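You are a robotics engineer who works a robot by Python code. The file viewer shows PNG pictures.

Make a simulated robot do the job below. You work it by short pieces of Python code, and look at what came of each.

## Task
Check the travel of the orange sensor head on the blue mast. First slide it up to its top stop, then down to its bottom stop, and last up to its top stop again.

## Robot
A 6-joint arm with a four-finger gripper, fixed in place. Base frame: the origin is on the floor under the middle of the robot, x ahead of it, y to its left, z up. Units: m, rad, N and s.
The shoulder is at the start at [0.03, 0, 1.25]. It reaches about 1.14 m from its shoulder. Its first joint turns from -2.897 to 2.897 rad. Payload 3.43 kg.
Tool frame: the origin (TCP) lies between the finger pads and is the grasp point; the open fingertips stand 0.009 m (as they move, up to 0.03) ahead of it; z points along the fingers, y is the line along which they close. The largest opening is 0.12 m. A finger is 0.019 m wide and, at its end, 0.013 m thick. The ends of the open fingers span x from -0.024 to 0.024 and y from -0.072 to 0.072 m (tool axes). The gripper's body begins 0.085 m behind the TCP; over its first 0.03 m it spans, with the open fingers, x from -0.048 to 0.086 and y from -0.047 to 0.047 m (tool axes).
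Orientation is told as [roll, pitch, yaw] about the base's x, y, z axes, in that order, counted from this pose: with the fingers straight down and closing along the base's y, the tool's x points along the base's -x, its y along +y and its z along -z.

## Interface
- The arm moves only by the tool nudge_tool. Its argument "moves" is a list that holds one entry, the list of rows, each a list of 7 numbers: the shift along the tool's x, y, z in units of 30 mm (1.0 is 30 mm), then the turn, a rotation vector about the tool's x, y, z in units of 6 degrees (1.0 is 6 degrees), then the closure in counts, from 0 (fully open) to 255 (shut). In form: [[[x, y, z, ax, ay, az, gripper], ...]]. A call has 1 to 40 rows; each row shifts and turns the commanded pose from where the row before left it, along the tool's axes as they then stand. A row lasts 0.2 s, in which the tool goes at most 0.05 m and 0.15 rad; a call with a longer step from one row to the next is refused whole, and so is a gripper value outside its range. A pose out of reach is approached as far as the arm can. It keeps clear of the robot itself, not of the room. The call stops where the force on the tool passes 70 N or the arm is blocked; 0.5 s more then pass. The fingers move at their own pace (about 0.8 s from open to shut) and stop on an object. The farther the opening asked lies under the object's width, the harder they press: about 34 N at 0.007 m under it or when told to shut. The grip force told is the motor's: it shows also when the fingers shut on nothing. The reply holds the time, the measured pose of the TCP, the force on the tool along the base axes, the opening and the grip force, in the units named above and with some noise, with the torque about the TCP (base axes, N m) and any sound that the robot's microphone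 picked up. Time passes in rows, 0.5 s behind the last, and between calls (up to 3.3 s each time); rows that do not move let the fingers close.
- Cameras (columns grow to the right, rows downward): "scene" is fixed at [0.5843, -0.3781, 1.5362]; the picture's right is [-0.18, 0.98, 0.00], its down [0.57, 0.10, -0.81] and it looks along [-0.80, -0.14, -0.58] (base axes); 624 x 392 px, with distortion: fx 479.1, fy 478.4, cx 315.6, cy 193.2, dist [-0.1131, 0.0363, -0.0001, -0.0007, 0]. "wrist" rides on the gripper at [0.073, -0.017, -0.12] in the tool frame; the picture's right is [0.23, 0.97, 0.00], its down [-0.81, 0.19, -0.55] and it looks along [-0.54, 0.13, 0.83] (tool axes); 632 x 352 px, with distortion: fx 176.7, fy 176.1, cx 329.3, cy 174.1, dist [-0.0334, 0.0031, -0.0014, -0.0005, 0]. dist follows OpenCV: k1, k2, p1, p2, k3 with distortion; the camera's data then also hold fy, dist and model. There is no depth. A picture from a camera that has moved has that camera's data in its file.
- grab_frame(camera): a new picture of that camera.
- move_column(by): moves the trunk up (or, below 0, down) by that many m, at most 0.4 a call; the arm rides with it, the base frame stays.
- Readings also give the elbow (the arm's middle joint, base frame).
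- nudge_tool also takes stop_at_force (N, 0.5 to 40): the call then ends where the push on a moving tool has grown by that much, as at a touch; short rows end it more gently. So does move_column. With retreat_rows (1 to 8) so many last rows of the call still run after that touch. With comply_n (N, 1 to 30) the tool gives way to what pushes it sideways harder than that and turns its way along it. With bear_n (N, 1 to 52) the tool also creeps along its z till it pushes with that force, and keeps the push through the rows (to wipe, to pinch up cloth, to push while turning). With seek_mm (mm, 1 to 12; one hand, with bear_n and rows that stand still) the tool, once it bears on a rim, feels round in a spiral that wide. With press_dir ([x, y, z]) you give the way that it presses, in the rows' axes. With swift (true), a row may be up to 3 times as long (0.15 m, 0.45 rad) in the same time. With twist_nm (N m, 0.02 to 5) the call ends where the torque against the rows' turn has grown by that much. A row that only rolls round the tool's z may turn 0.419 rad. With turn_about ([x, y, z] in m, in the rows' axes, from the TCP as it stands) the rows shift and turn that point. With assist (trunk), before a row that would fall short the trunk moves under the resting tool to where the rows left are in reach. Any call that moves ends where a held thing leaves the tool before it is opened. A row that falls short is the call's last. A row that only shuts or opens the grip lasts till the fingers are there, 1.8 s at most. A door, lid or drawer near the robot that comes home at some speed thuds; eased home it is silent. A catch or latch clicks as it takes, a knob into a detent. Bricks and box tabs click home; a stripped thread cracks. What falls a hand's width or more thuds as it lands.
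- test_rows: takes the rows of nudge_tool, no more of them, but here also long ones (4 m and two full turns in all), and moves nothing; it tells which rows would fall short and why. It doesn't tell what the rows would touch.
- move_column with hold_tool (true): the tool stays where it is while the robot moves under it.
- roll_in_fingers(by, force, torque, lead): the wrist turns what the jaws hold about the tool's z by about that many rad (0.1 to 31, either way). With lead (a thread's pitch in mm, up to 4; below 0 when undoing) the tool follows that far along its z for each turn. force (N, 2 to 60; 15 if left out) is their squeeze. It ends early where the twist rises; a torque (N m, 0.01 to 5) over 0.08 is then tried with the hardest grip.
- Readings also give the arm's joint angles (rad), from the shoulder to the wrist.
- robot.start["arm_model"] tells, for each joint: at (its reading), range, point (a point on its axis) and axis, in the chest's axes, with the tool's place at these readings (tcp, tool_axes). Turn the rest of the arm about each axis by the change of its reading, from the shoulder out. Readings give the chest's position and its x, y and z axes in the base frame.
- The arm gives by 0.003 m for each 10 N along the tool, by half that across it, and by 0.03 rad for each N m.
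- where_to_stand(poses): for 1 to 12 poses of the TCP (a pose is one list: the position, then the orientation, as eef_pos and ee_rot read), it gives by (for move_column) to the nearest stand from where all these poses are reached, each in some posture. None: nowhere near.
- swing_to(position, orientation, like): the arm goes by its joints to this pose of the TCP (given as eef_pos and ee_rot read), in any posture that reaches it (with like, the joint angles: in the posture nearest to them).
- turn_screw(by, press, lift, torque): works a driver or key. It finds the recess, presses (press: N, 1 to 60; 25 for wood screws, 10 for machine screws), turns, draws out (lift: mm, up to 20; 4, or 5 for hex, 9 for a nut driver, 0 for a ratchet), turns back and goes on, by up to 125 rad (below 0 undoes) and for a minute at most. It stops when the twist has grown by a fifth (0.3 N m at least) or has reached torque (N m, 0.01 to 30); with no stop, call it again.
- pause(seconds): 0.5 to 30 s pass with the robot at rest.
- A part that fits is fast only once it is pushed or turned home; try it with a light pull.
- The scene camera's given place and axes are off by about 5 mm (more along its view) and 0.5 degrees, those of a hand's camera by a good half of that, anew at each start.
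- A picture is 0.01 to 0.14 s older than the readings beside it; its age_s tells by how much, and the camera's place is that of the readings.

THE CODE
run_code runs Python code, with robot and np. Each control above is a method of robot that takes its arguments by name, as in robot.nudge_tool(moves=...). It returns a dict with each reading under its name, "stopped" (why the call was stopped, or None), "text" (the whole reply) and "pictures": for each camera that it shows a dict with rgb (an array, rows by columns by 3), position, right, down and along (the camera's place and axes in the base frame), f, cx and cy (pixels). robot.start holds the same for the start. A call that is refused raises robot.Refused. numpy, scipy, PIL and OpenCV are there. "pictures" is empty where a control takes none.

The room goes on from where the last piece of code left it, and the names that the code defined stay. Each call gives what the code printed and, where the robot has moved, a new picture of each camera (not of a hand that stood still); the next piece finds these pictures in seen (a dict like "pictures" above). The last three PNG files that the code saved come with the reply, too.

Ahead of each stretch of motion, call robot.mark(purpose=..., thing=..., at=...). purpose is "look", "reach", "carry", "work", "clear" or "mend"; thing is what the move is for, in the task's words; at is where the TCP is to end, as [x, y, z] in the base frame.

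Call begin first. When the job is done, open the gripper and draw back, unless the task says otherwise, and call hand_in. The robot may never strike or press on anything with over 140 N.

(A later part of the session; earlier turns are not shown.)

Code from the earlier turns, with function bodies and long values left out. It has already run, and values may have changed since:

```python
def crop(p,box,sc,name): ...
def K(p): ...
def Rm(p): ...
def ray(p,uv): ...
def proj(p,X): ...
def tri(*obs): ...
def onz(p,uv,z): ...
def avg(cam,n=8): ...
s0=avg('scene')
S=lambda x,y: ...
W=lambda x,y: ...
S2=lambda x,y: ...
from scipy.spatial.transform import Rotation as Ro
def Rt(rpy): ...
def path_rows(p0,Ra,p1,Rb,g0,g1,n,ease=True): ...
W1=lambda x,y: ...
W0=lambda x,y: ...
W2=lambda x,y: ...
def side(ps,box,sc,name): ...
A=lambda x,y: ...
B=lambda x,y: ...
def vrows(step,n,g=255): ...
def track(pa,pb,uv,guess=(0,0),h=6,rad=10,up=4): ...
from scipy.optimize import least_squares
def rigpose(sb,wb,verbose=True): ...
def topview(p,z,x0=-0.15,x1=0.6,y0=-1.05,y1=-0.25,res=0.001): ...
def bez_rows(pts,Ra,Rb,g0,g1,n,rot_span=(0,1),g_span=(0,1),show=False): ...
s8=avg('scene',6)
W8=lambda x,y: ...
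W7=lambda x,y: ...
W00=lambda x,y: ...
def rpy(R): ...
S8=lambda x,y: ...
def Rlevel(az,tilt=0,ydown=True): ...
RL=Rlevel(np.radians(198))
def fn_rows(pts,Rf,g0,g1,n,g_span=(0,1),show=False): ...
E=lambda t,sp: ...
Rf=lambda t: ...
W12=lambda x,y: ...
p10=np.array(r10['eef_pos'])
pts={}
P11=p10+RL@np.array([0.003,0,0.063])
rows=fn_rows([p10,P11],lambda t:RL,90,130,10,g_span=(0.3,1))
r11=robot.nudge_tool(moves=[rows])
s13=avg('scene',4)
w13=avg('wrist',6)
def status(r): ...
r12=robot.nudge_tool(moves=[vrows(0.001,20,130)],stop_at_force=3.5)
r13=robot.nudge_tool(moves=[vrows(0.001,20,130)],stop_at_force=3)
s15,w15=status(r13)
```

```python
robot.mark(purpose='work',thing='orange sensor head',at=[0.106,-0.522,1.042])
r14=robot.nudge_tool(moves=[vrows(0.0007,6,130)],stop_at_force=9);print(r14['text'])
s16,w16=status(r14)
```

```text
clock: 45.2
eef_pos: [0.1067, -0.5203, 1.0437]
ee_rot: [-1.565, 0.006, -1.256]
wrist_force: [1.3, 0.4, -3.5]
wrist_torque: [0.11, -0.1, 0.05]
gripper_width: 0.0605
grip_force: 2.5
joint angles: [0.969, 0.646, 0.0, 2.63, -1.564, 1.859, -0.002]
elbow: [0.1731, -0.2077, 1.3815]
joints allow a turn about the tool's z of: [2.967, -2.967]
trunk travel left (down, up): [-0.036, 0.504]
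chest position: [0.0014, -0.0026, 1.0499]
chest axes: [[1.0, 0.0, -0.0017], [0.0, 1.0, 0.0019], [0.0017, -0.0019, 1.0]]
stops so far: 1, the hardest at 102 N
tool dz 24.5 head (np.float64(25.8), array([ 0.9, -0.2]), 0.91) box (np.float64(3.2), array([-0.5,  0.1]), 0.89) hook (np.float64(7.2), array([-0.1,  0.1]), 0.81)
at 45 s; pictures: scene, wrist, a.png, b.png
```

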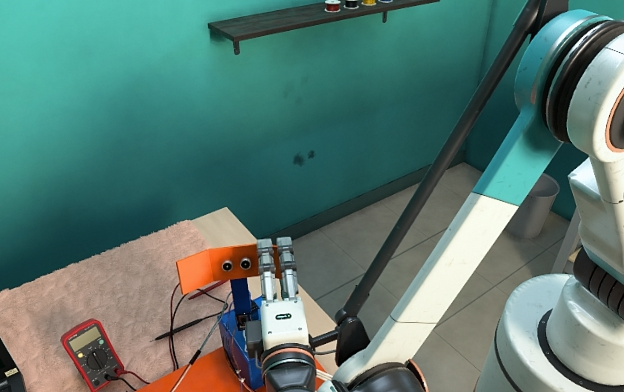

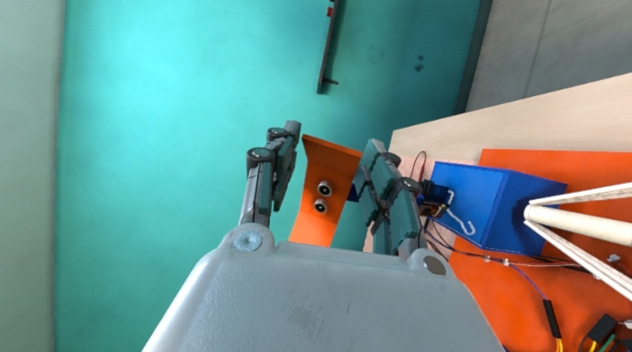

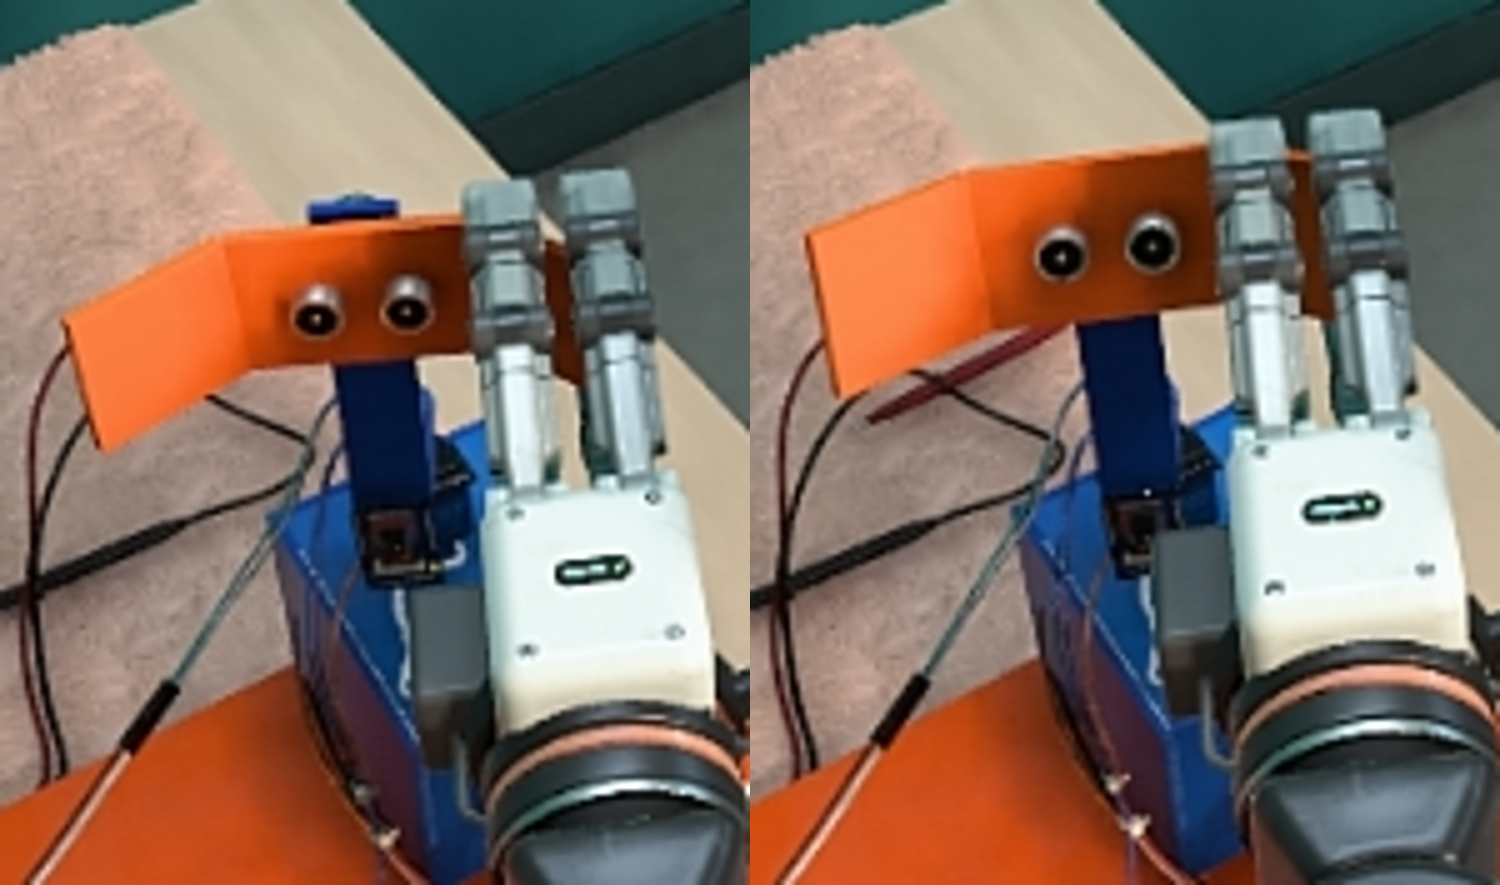

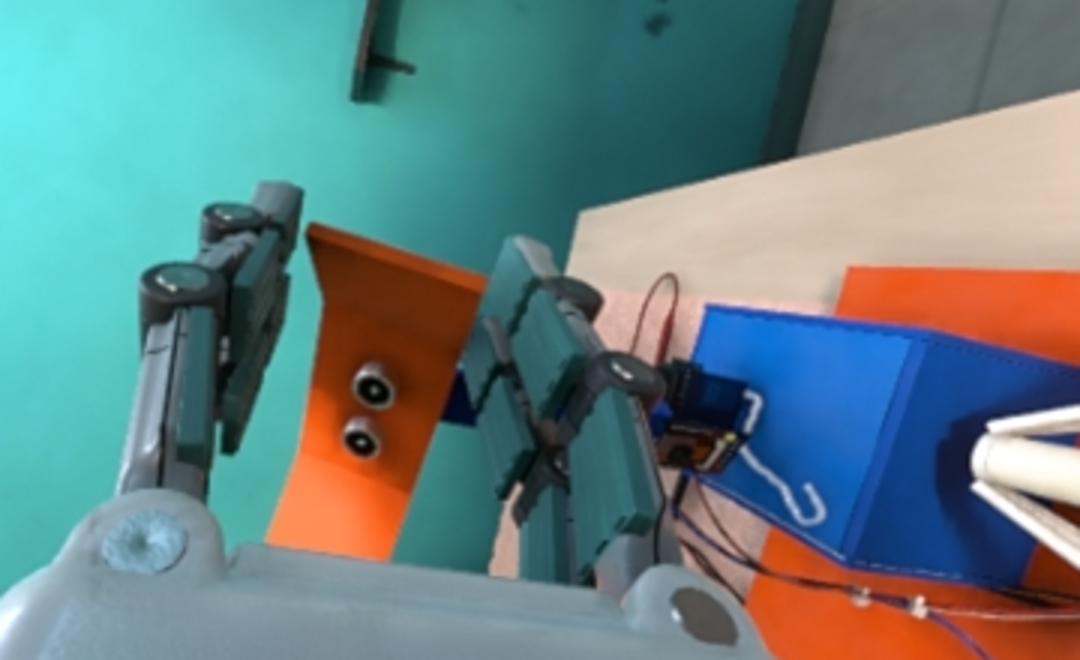

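```python
side([s13,s15,s16],(170,235,275,340),6,'a.png')
side([w13,w15,w16],(280,120,380,250),6,'b.png')
side([w13,w15,w16],(400,140,530,280),5,'c.png')
```

```text
at 45 s; pictures: a.png, b.png, c.png
```

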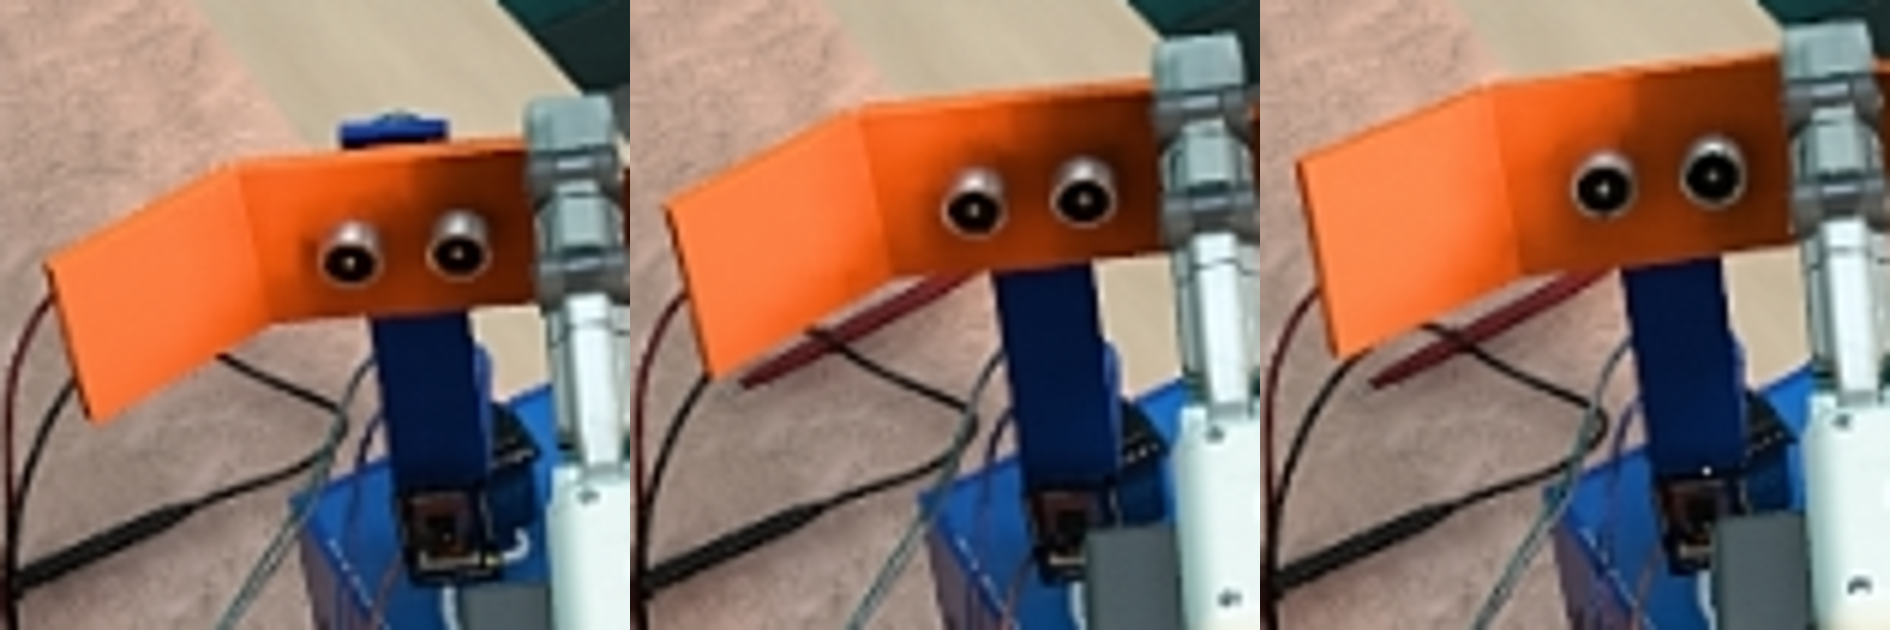

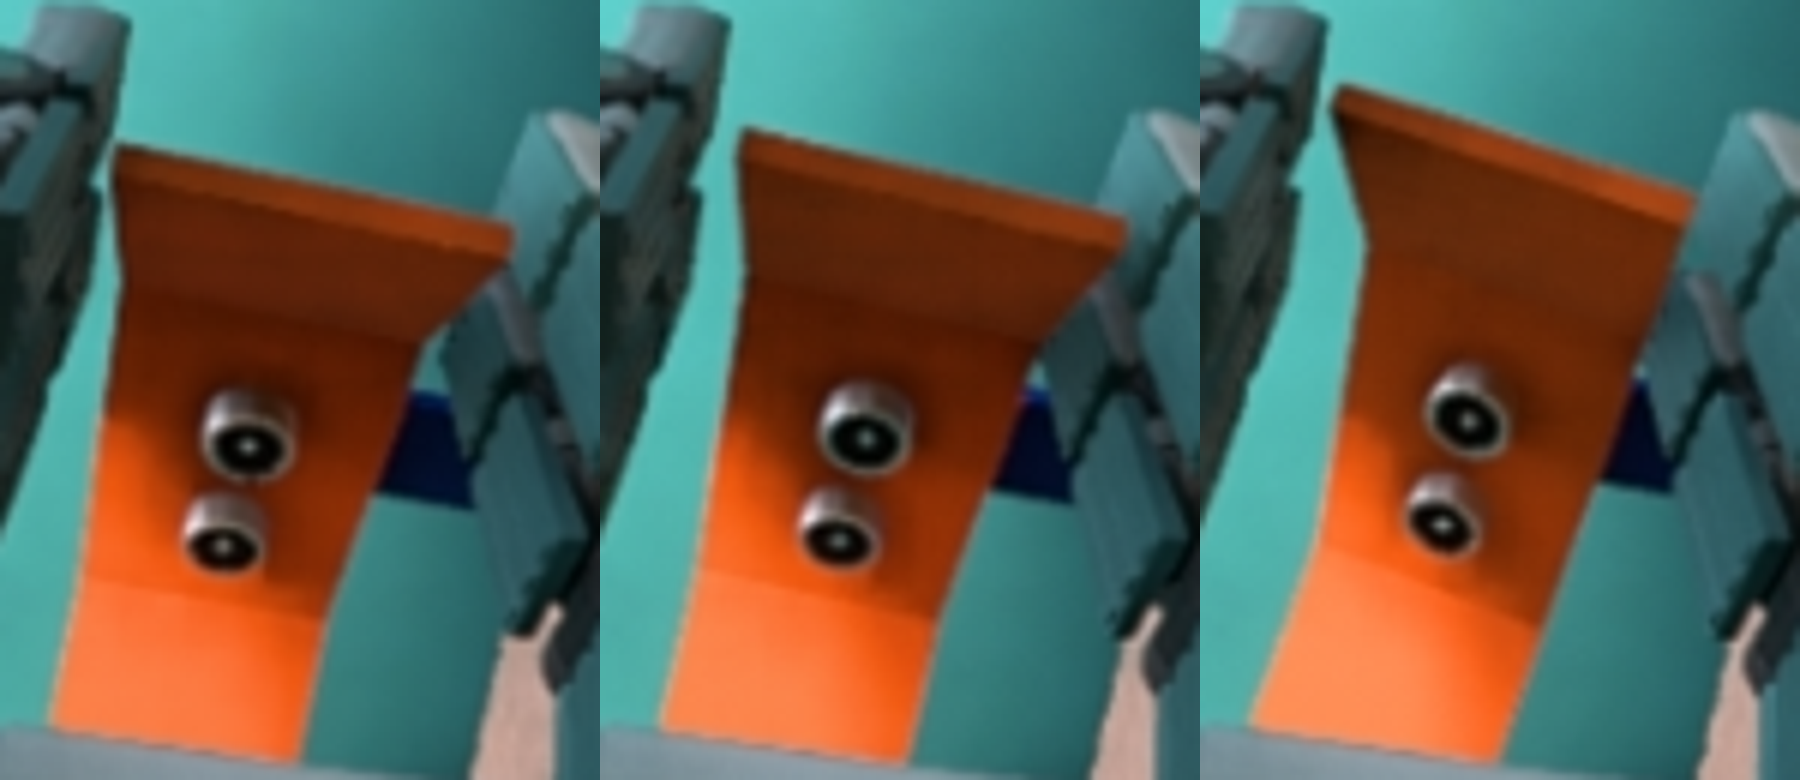

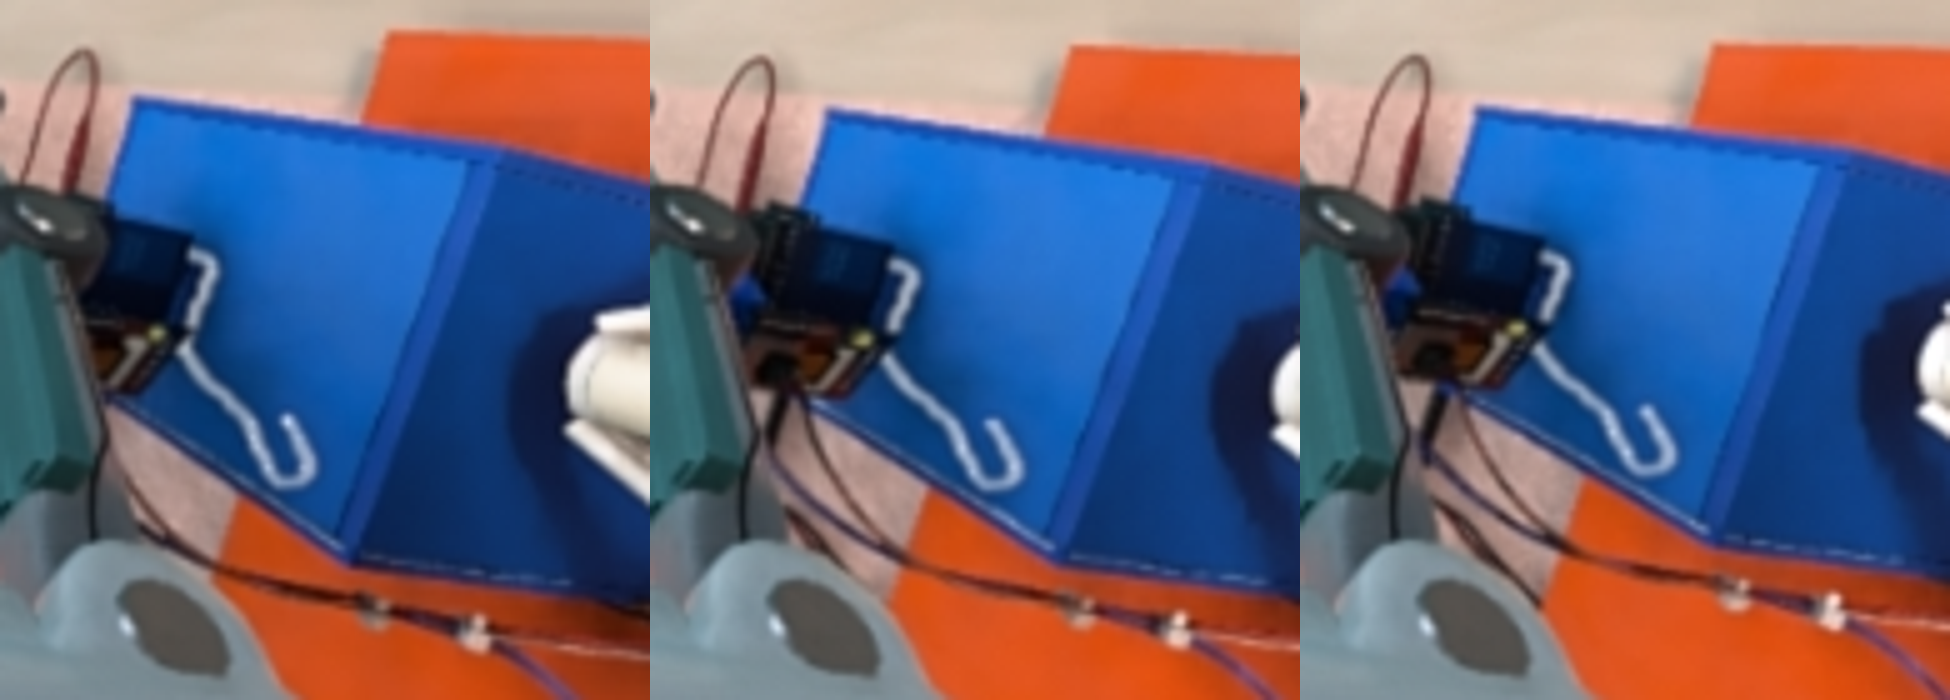

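```python
SA=lambda x,y,k:(170+(x-630*k+.5)/6-.5,235+(y+.5)/6-.5)
WB=lambda x,y,k:(280+(x-600*k+.5)/6-.5,120+(y+.5)/6-.5)
names=['canR','canL','LrootT','LrootB','LtipT','LtipB','tipT','tipB','rootT','rootB']
so={0:[(458,253),(349,261),(240,172),(271,323),(52,263),(98,426)],1:[(1083,199),(973,209),(862,113),(892,275),(670,207),(713,378)],2:[(1713,175),(1603,188),(1493,95),(1518,276),(1303,163),(1341,360)]}
wo={0:[(248,445),(224,545),(80,575),(327,620),None,None,(112,172),(508,260),(122,285),(422,345)],1:[(864,438),(838,540),(698,565),(938,620),None,None,(738,157),(1119,251),(746,272),(1038,343)],2:[(1468,421),(1443,525),(1317,545),(1541,627),None,None,(1330,110),(1684,229),(1368,246),(1642,345)]}
Mh=[tri((s13,SA(*so[0][i],0)),(w13,WB(*wo[0][i],0)))[0] for i in range(4)]
Mh+=[onz(s13,SA(*so[0][4],0),1.041),onz(s13,SA(*so[0][5],0),0.9892)]
for i,nm in zip(range(6,10),names[6:]):
    o,dd=ray(w13,WB(*wo[0][i],0));Mh.append(o+dd*((pts[nm]-o)@dd))
Mh=np.array(Mh);ch=(Mh[2]+Mh[3]+Mh[8]+Mh[9])/4
wdir=(Mh[8]+Mh[9]-Mh[2]-Mh[3]);wdir[2]=0;wdir/=np.linalg.norm(wdir);fdir=np.array([wdir[1],-wdir[0],0]);Hf=np.array([fdir,wdir,[0,0,1]])
def headfit(sb,wb,su,wu):
    obs=[(sb,Mh[i],np.array(u_)) for i,u_ in enumerate(su) if u_ is not None]+[(wb,Mh[i],np.array(u_)) for i,u_ in enumerate(wu) if u_ is not None]
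    f=lambda q:np.concatenate([proj(p,Ro.from_rotvec(q[3:]).apply(X-ch)+ch+q[:3])[0]-u_ for p,X,u_ in obs])
    o=least_squares(f,np.zeros(6),loss='soft_l1')
    print('centre fwd,side,up mm',(Hf@o.x[:3]*1000).round(1),'rot about fwd,side,up',np.degrees(Hf@o.x[3:]).round(1),np.abs(o.fun).mean().round(2))
print(ch,Hf)
for k,(sb,wb) in enumerate([(s13,w13),(s15,w15),(s16,w16)]):
    headfit(sb,wb,[SA(*a,k) for a in so[k]],[None if a is None else WB(*a,k) for a in wo[k]])
rigpose(s8,None,False);rigpose(s13,None,False)
side([s0,s13,s16],(110,290,260,392),4,'a.png')
```

```text
[ 0.09696173 -0.5849782   1.01621567] [[ 0.96827488  0.2498875   0.        ]
 [-0.2498875   0.96827488  0.        ]
 [ 0.          0.          1.        ]]
centre fwd,side,up mm [-0.3 -0.1  0.2] rot about fwd,side,up [-0.1  0.3 -0. ] 0.57
centre fwd,side,up mm [-3.1  0.1 18.2] rot about fwd,side,up [ 0.  -2.3  2.1] 0.99
centre fwd,side,up mm [-5.8 -0.1 19.7] rot about fwd,side,up [  0.4 -14.5   3.3] 0.89
8 shift mm [-5.4 -1.3  3. ] rot deg [-0.92  0.04 -2.21] res 0.22
1 shift mm [-4.8  0.6  3.4] rot deg [-0.01 -0.04  0.  ] res 0.0
at 45 s; pictures: a.png
```

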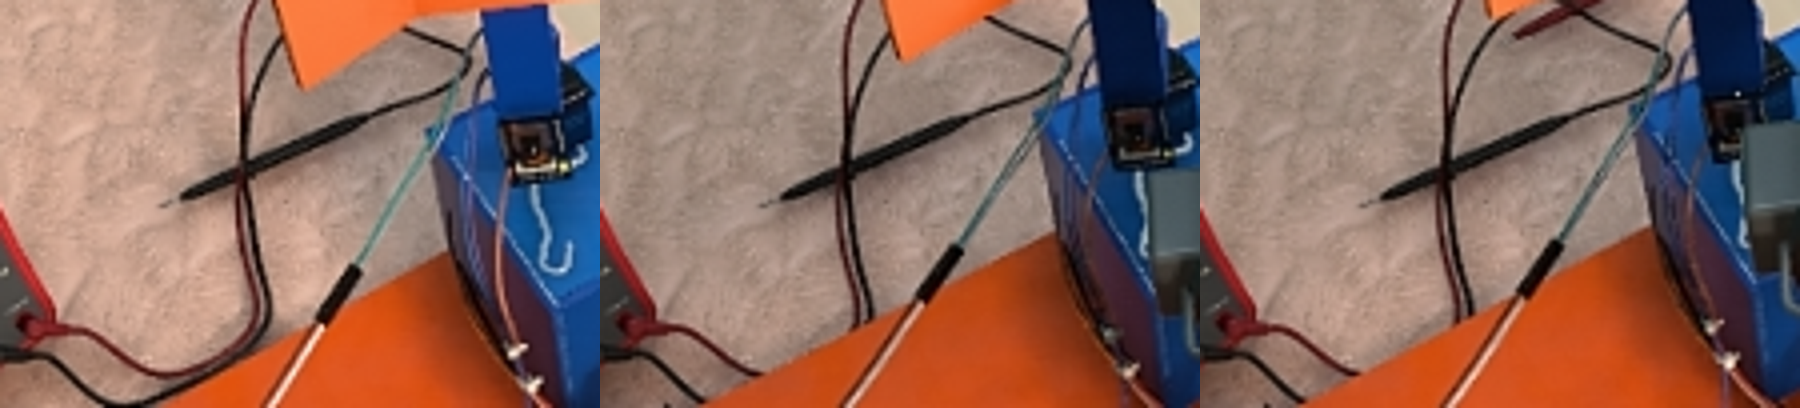

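```python
rows=vrows(-0.0015,40,130)
print(robot.test_rows(moves=[rows])['text'])
robot.mark(purpose='work',thing='orange sensor head',at=[0.106,-0.521,0.984])
r15=robot.nudge_tool(moves=[rows],stop_at_force=8);print(r15['text'])
s17,w17=status(r15)
```

```text
every row is in reach
clock: 53.9
eef_pos: [0.1062, -0.5203, 0.9843]
ee_rot: [-1.57, 0.003, -1.256]
wrist_force: [0.7, -0.4, -0.1]
wrist_torque: [0.01, -0.02, -0.02]
gripper_width: 0.0596
grip_force: 0.2
joint angles: [0.969, 0.789, 0.0, 2.759, -1.571, 1.859, 0.0]
elbow: [0.196, -0.2429, 1.3438]
joints allow a turn about the tool's z of: [2.967, -2.967]
trunk travel left (down, up): [-0.036, 0.504]
chest position: [0.0015, -0.0025, 1.0499]
chest axes: [[1.0, 0.0, -0.0018], [0.0, 1.0, 0.0018], [0.0018, -0.0018, 1.0]]
stops so far: 1, the hardest at 102 N
tool dz -34.9 head (np.float64(-25.8), array([ 0.4, -0. ]), 0.79) box (np.float64(3.4), array([-1. ,  0.2]), 0.86) hook (np.float64(8.4), array([-0.1, -0. ]), 0.73)
at 54 s; pictures: scene, wrist, a.png, b.png
```

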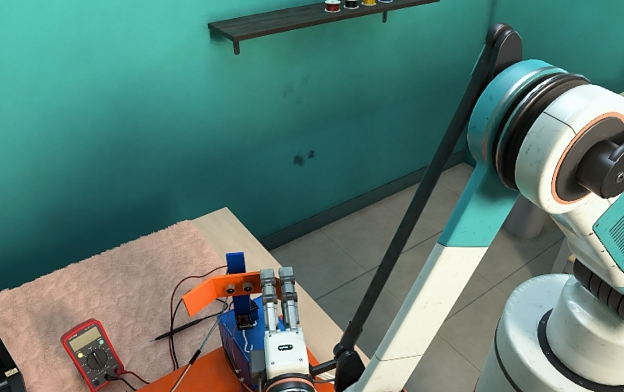

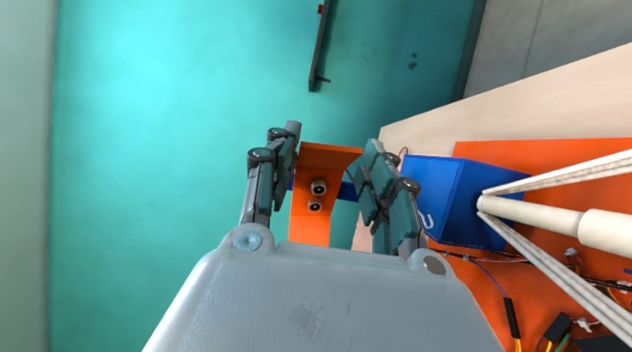

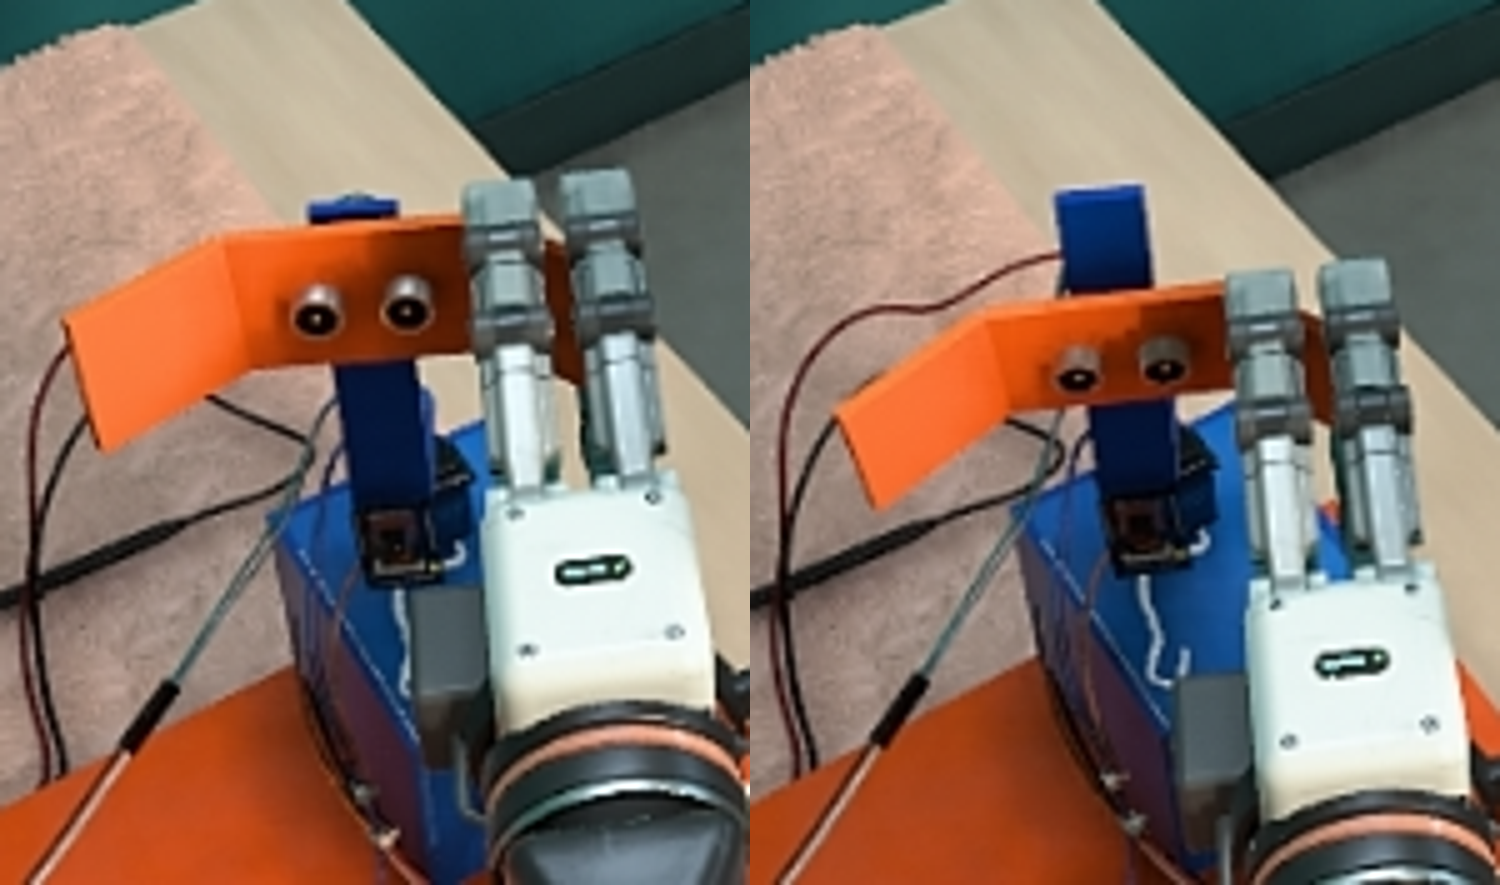

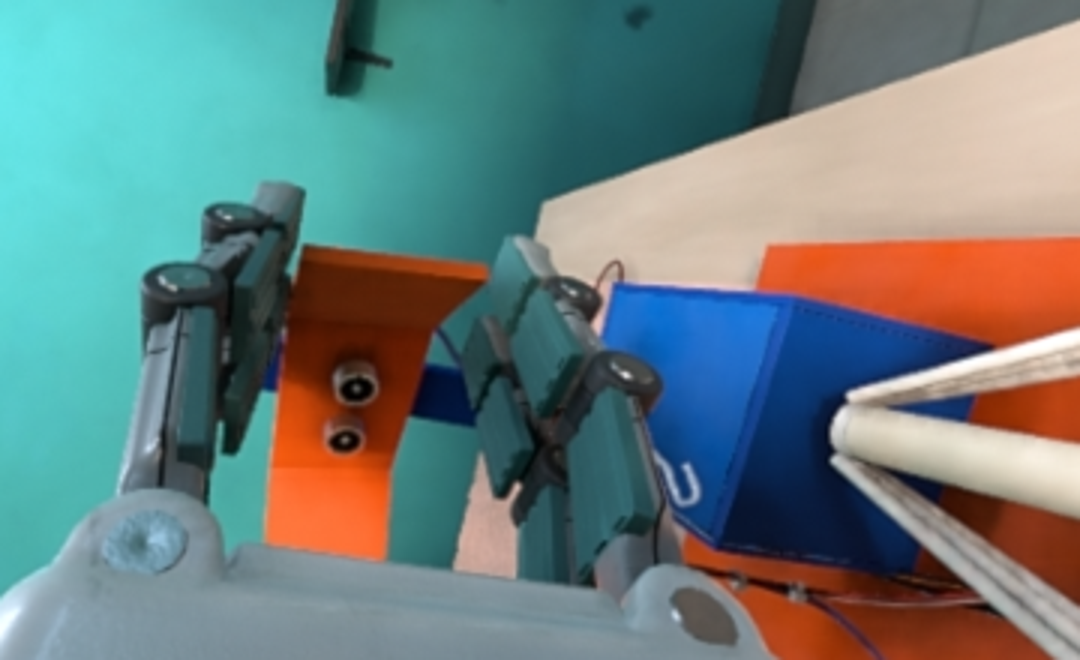

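```python
crop(s17,(170,235,275,340),9,'a.png')
crop(w17,(280,120,380,250),8,'b.png')
```

```text
at 54 s; pictures: a.png, b.png
```

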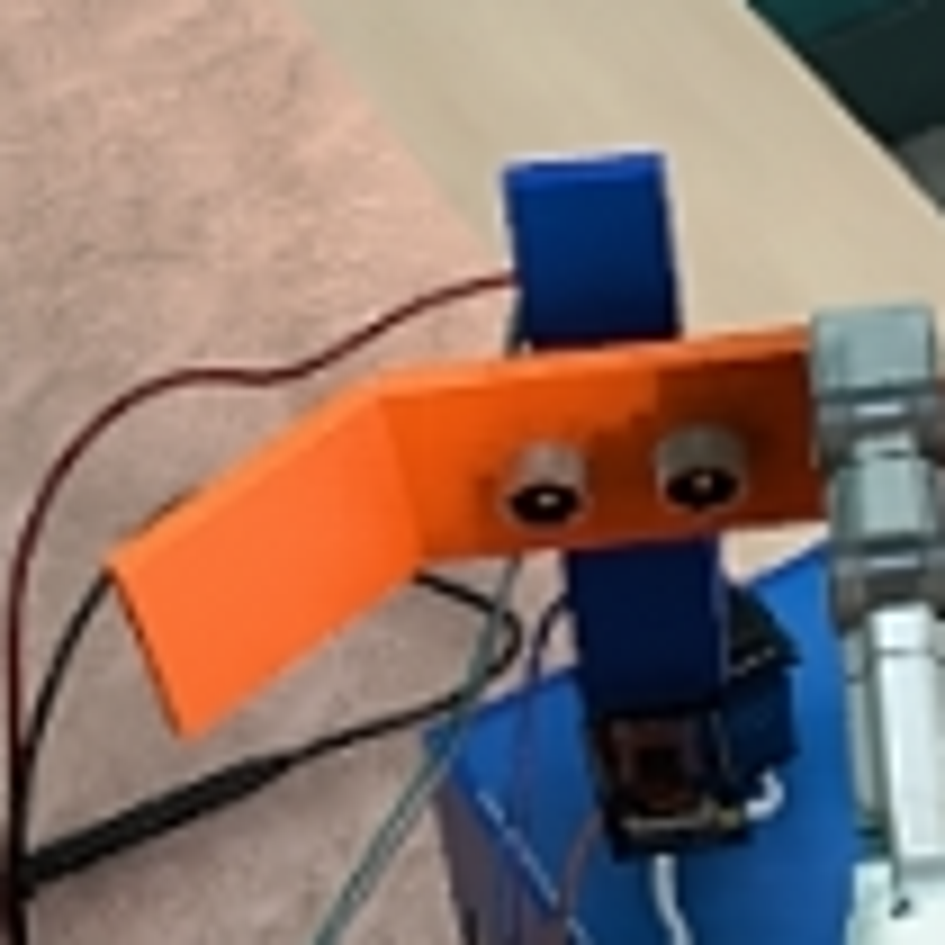

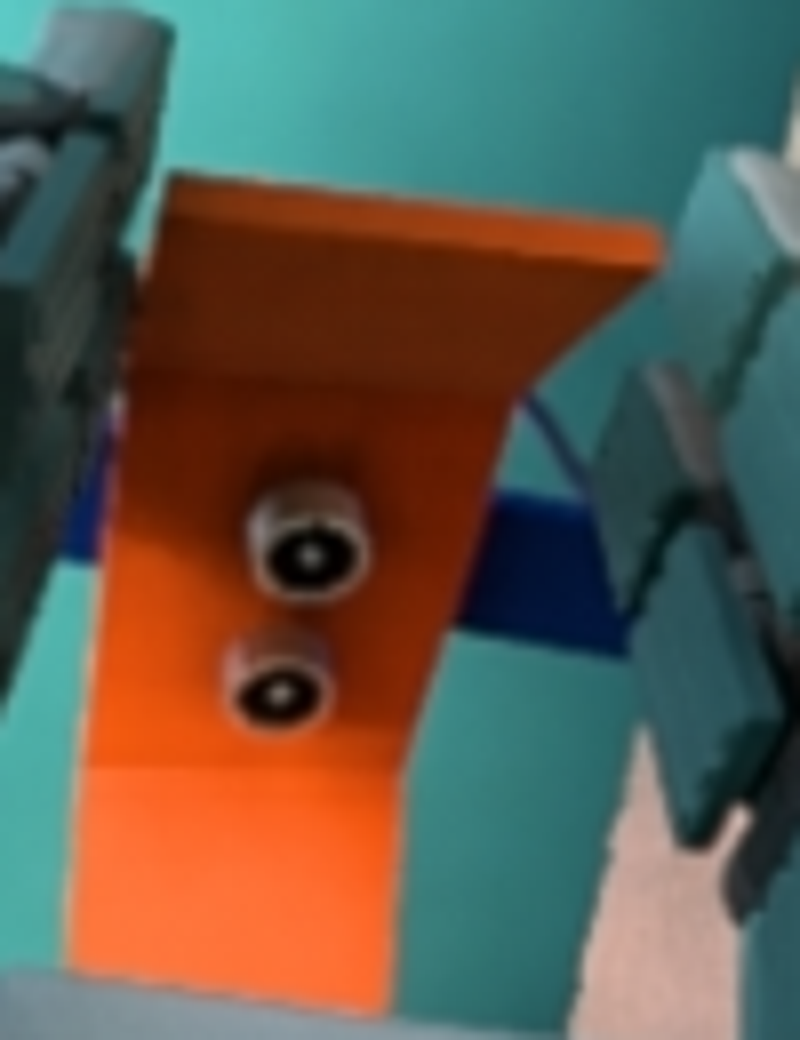

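```python
S9=lambda x,y:(170+(x+.5)/9-.5,235+(y+.5)/9-.5)
W9=lambda x,y:(280+(x+.5)/8-.5,120+(y+.5)/8-.5)
def hf(sb,wb,a,b): headfit(sb,wb,[None if v is None else S9(*v) for v in a],[None if v is None else W9(*v) for v in b])
hf(s17,w17,[(703,484),(546,498),(380,393),(424,562),(110,568),(188,742)],[(311,555),(281,693),(84,765),(406,766),None,None,(162,212),(664,268),(129,368),(520,398)])
for sb,mt in ((s13,[SA(340,124,0),SA(446,117,0)]),(s17,[S9(502,165),S9(664,152)])): print([onz(sb,m,1.036) for m in mt])
print(tri((s13,SA(440,490,0)),(w15,(400+(745-650)/5,140+355/5))))
```

```text
centre fwd,side,up mm [ -5.7  -0.7 -29.8] rot about fwd,side,up [-0.3 12.3  2.6] 0.74
[array([ 0.0827, -0.6055,  1.036 ]), array([ 0.0752, -0.5797,  1.036 ])]
[array([ 0.0779, -0.6086,  1.036 ]), array([ 0.0697, -0.5823,  1.036 ])]
(array([ 0.085 , -0.5908,  0.904 ]), [array([ 0.2, -1.6]), array([1.6, 1.7])])
at 54 s; pictures: none, as the robot has not moved
```

```python
rows=vrows(-0.0013,36,130)
t=robot.test_rows(moves=[rows])['text'];print(t)
robot.mark(purpose='work',thing='orange sensor head',at=[0.106,-0.521,0.95])
r16=robot.nudge_tool(moves=[rows],stop_at_force=5);print(r16['text'])
s18,w18=status(r16)
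crop(s18,(170,235,275,340),9,'a.png')
crop(w18,(280,120,380,250),8,'b.png')
```

```text
every row is in reach
clock: 61.2
eef_pos: [0.1061, -0.5203, 0.9457]
ee_rot: [-1.578, -0.002, -1.258]
wrist_force: [-0.7, -0.2, 3.1]
wrist_torque: [-0.06, 0.07, 0.0]
gripper_width: 0.0579
grip_force: 1.5
joint angles: [0.969, 0.888, 0.0, 2.836, -1.578, 1.859, 0.002]
elbow: [0.2117, -0.2651, 1.3125]
joints allow a turn about the tool's z of: [2.967, -2.967]
trunk travel left (down, up): [-0.036, 0.504]
chest position: [0.0014, -0.0023, 1.0499]
chest axes: [[1.0, 0.0, -0.0017], [0.0, 1.0, 0.0016], [0.0017, -0.0016, 1.0]]
stops so far: 1, the hardest at 102 N
stopped in row 33: the force on the tool changed by as much as was asked; the commanded pose now lies on the row's line, as far along as the tool got
tool dz -73.5 head (np.float64(-76.0), array([ 9.7, -1.6]), 0.46) box (np.float64(4.0), array([-0.7,  0.2]), 0.86) hook (np.float64(9.0), array([ 0.5, -0.1]), 0.75)
at 61 s; pictures: scene, wrist, a.png, b.png
```

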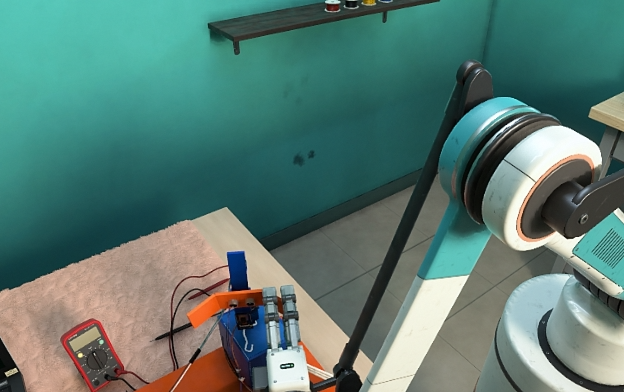

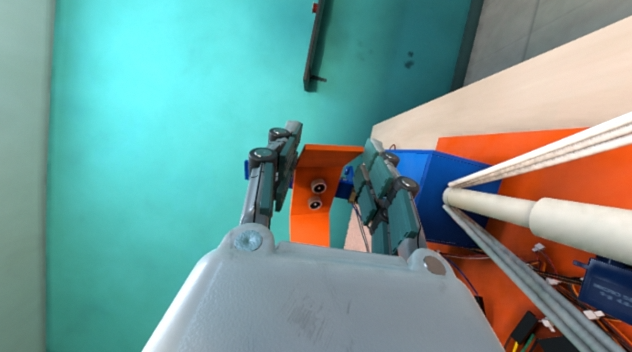

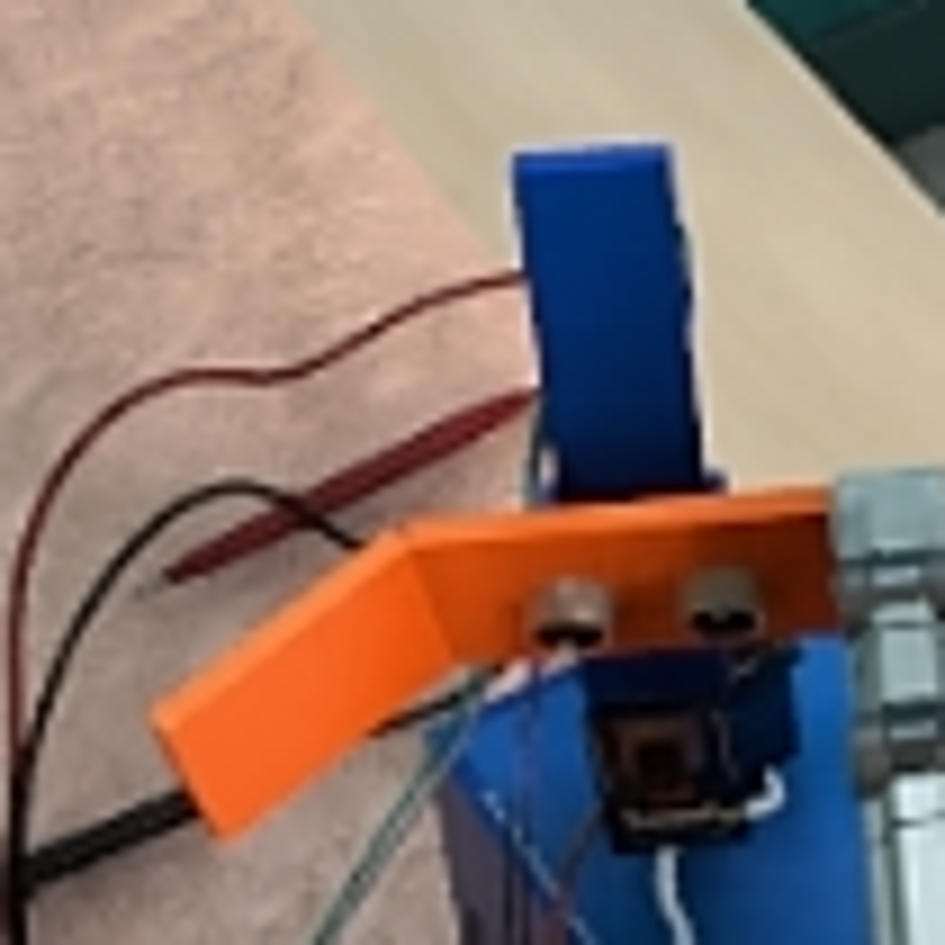

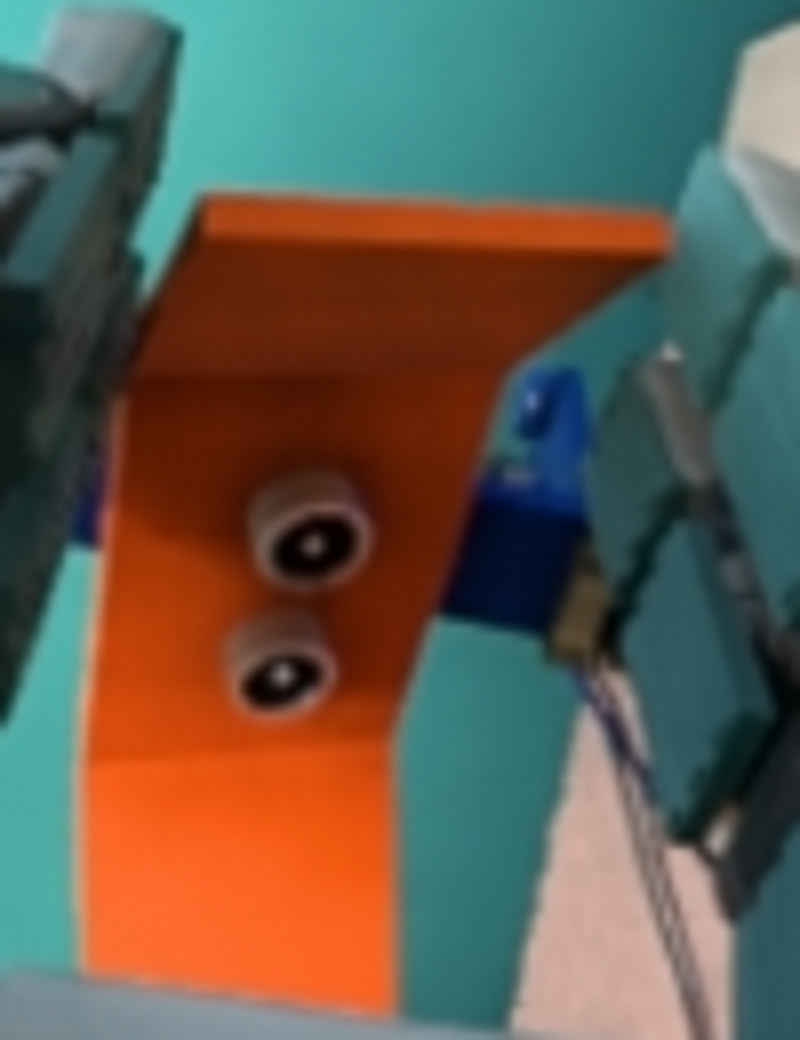

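```python
hf(s18,w18,[(722,617),(572,630),(403,540),(455,670),(152,720),(228,845)],[(315,545),(282,677),(88,762),(395,738),None,None,(199,236),(672,255),(132,378),(505,373)])
WC=lambda x,y,k:(400+(x-650*k+.5)/5-.5,140+(y+.5)/5-.5)
p16=np.array(r16['eef_pos']);R16=Rt(r16['ee_rot'])
for nm,a,b in [('servo ear',S9(799,660),WC(1468,205,2)),('servo bot',S9(795,755),WC(1543,238,2)),('led',S9(730,815),WC(1517,328,2)),('lens',S9(655,770),WC(1428,360,2))]:
    X,e=tri((s17,a),(w16,b));print(nm,X,e,(R16.T@(X-p16)).round(4))
side([w13,w17,w18],(335,125,425,235),7,'a.png')
side([w13,w17,w18],(240,110,320,220),7,'b.png')
side([s17,s18],(220,260,310,360),9,'c.png')
```

```text
centre fwd,side,up mm [ -8.8  -0.6 -66.8] rot about fwd,side,up [-0.5 20.8  1. ] 0.69
servo ear [ 0.0444 -0.5759  0.8841] [array([ 0.6, -2.3]), array([2.1, 2.3])] [-0.0338  0.0622  0.0754]
servo bot [ 0.048  -0.5782  0.859 ] [array([ 0.3, -2.2]), array([2.3, 2. ])] [-0.037   0.0873  0.0725]
led [ 0.0775 -0.5821  0.8754] [array([ 0.1, -2.2]), array([2.6, 2.1])] [-0.0499  0.0707  0.0457]
lens [ 0.086  -0.5921  0.8971] [array([ 0.2, -2.4]), array([2.5, 2.4])] [-0.062   0.049   0.0409]
at 61 s; pictures: a.png, b.png, c.png
```

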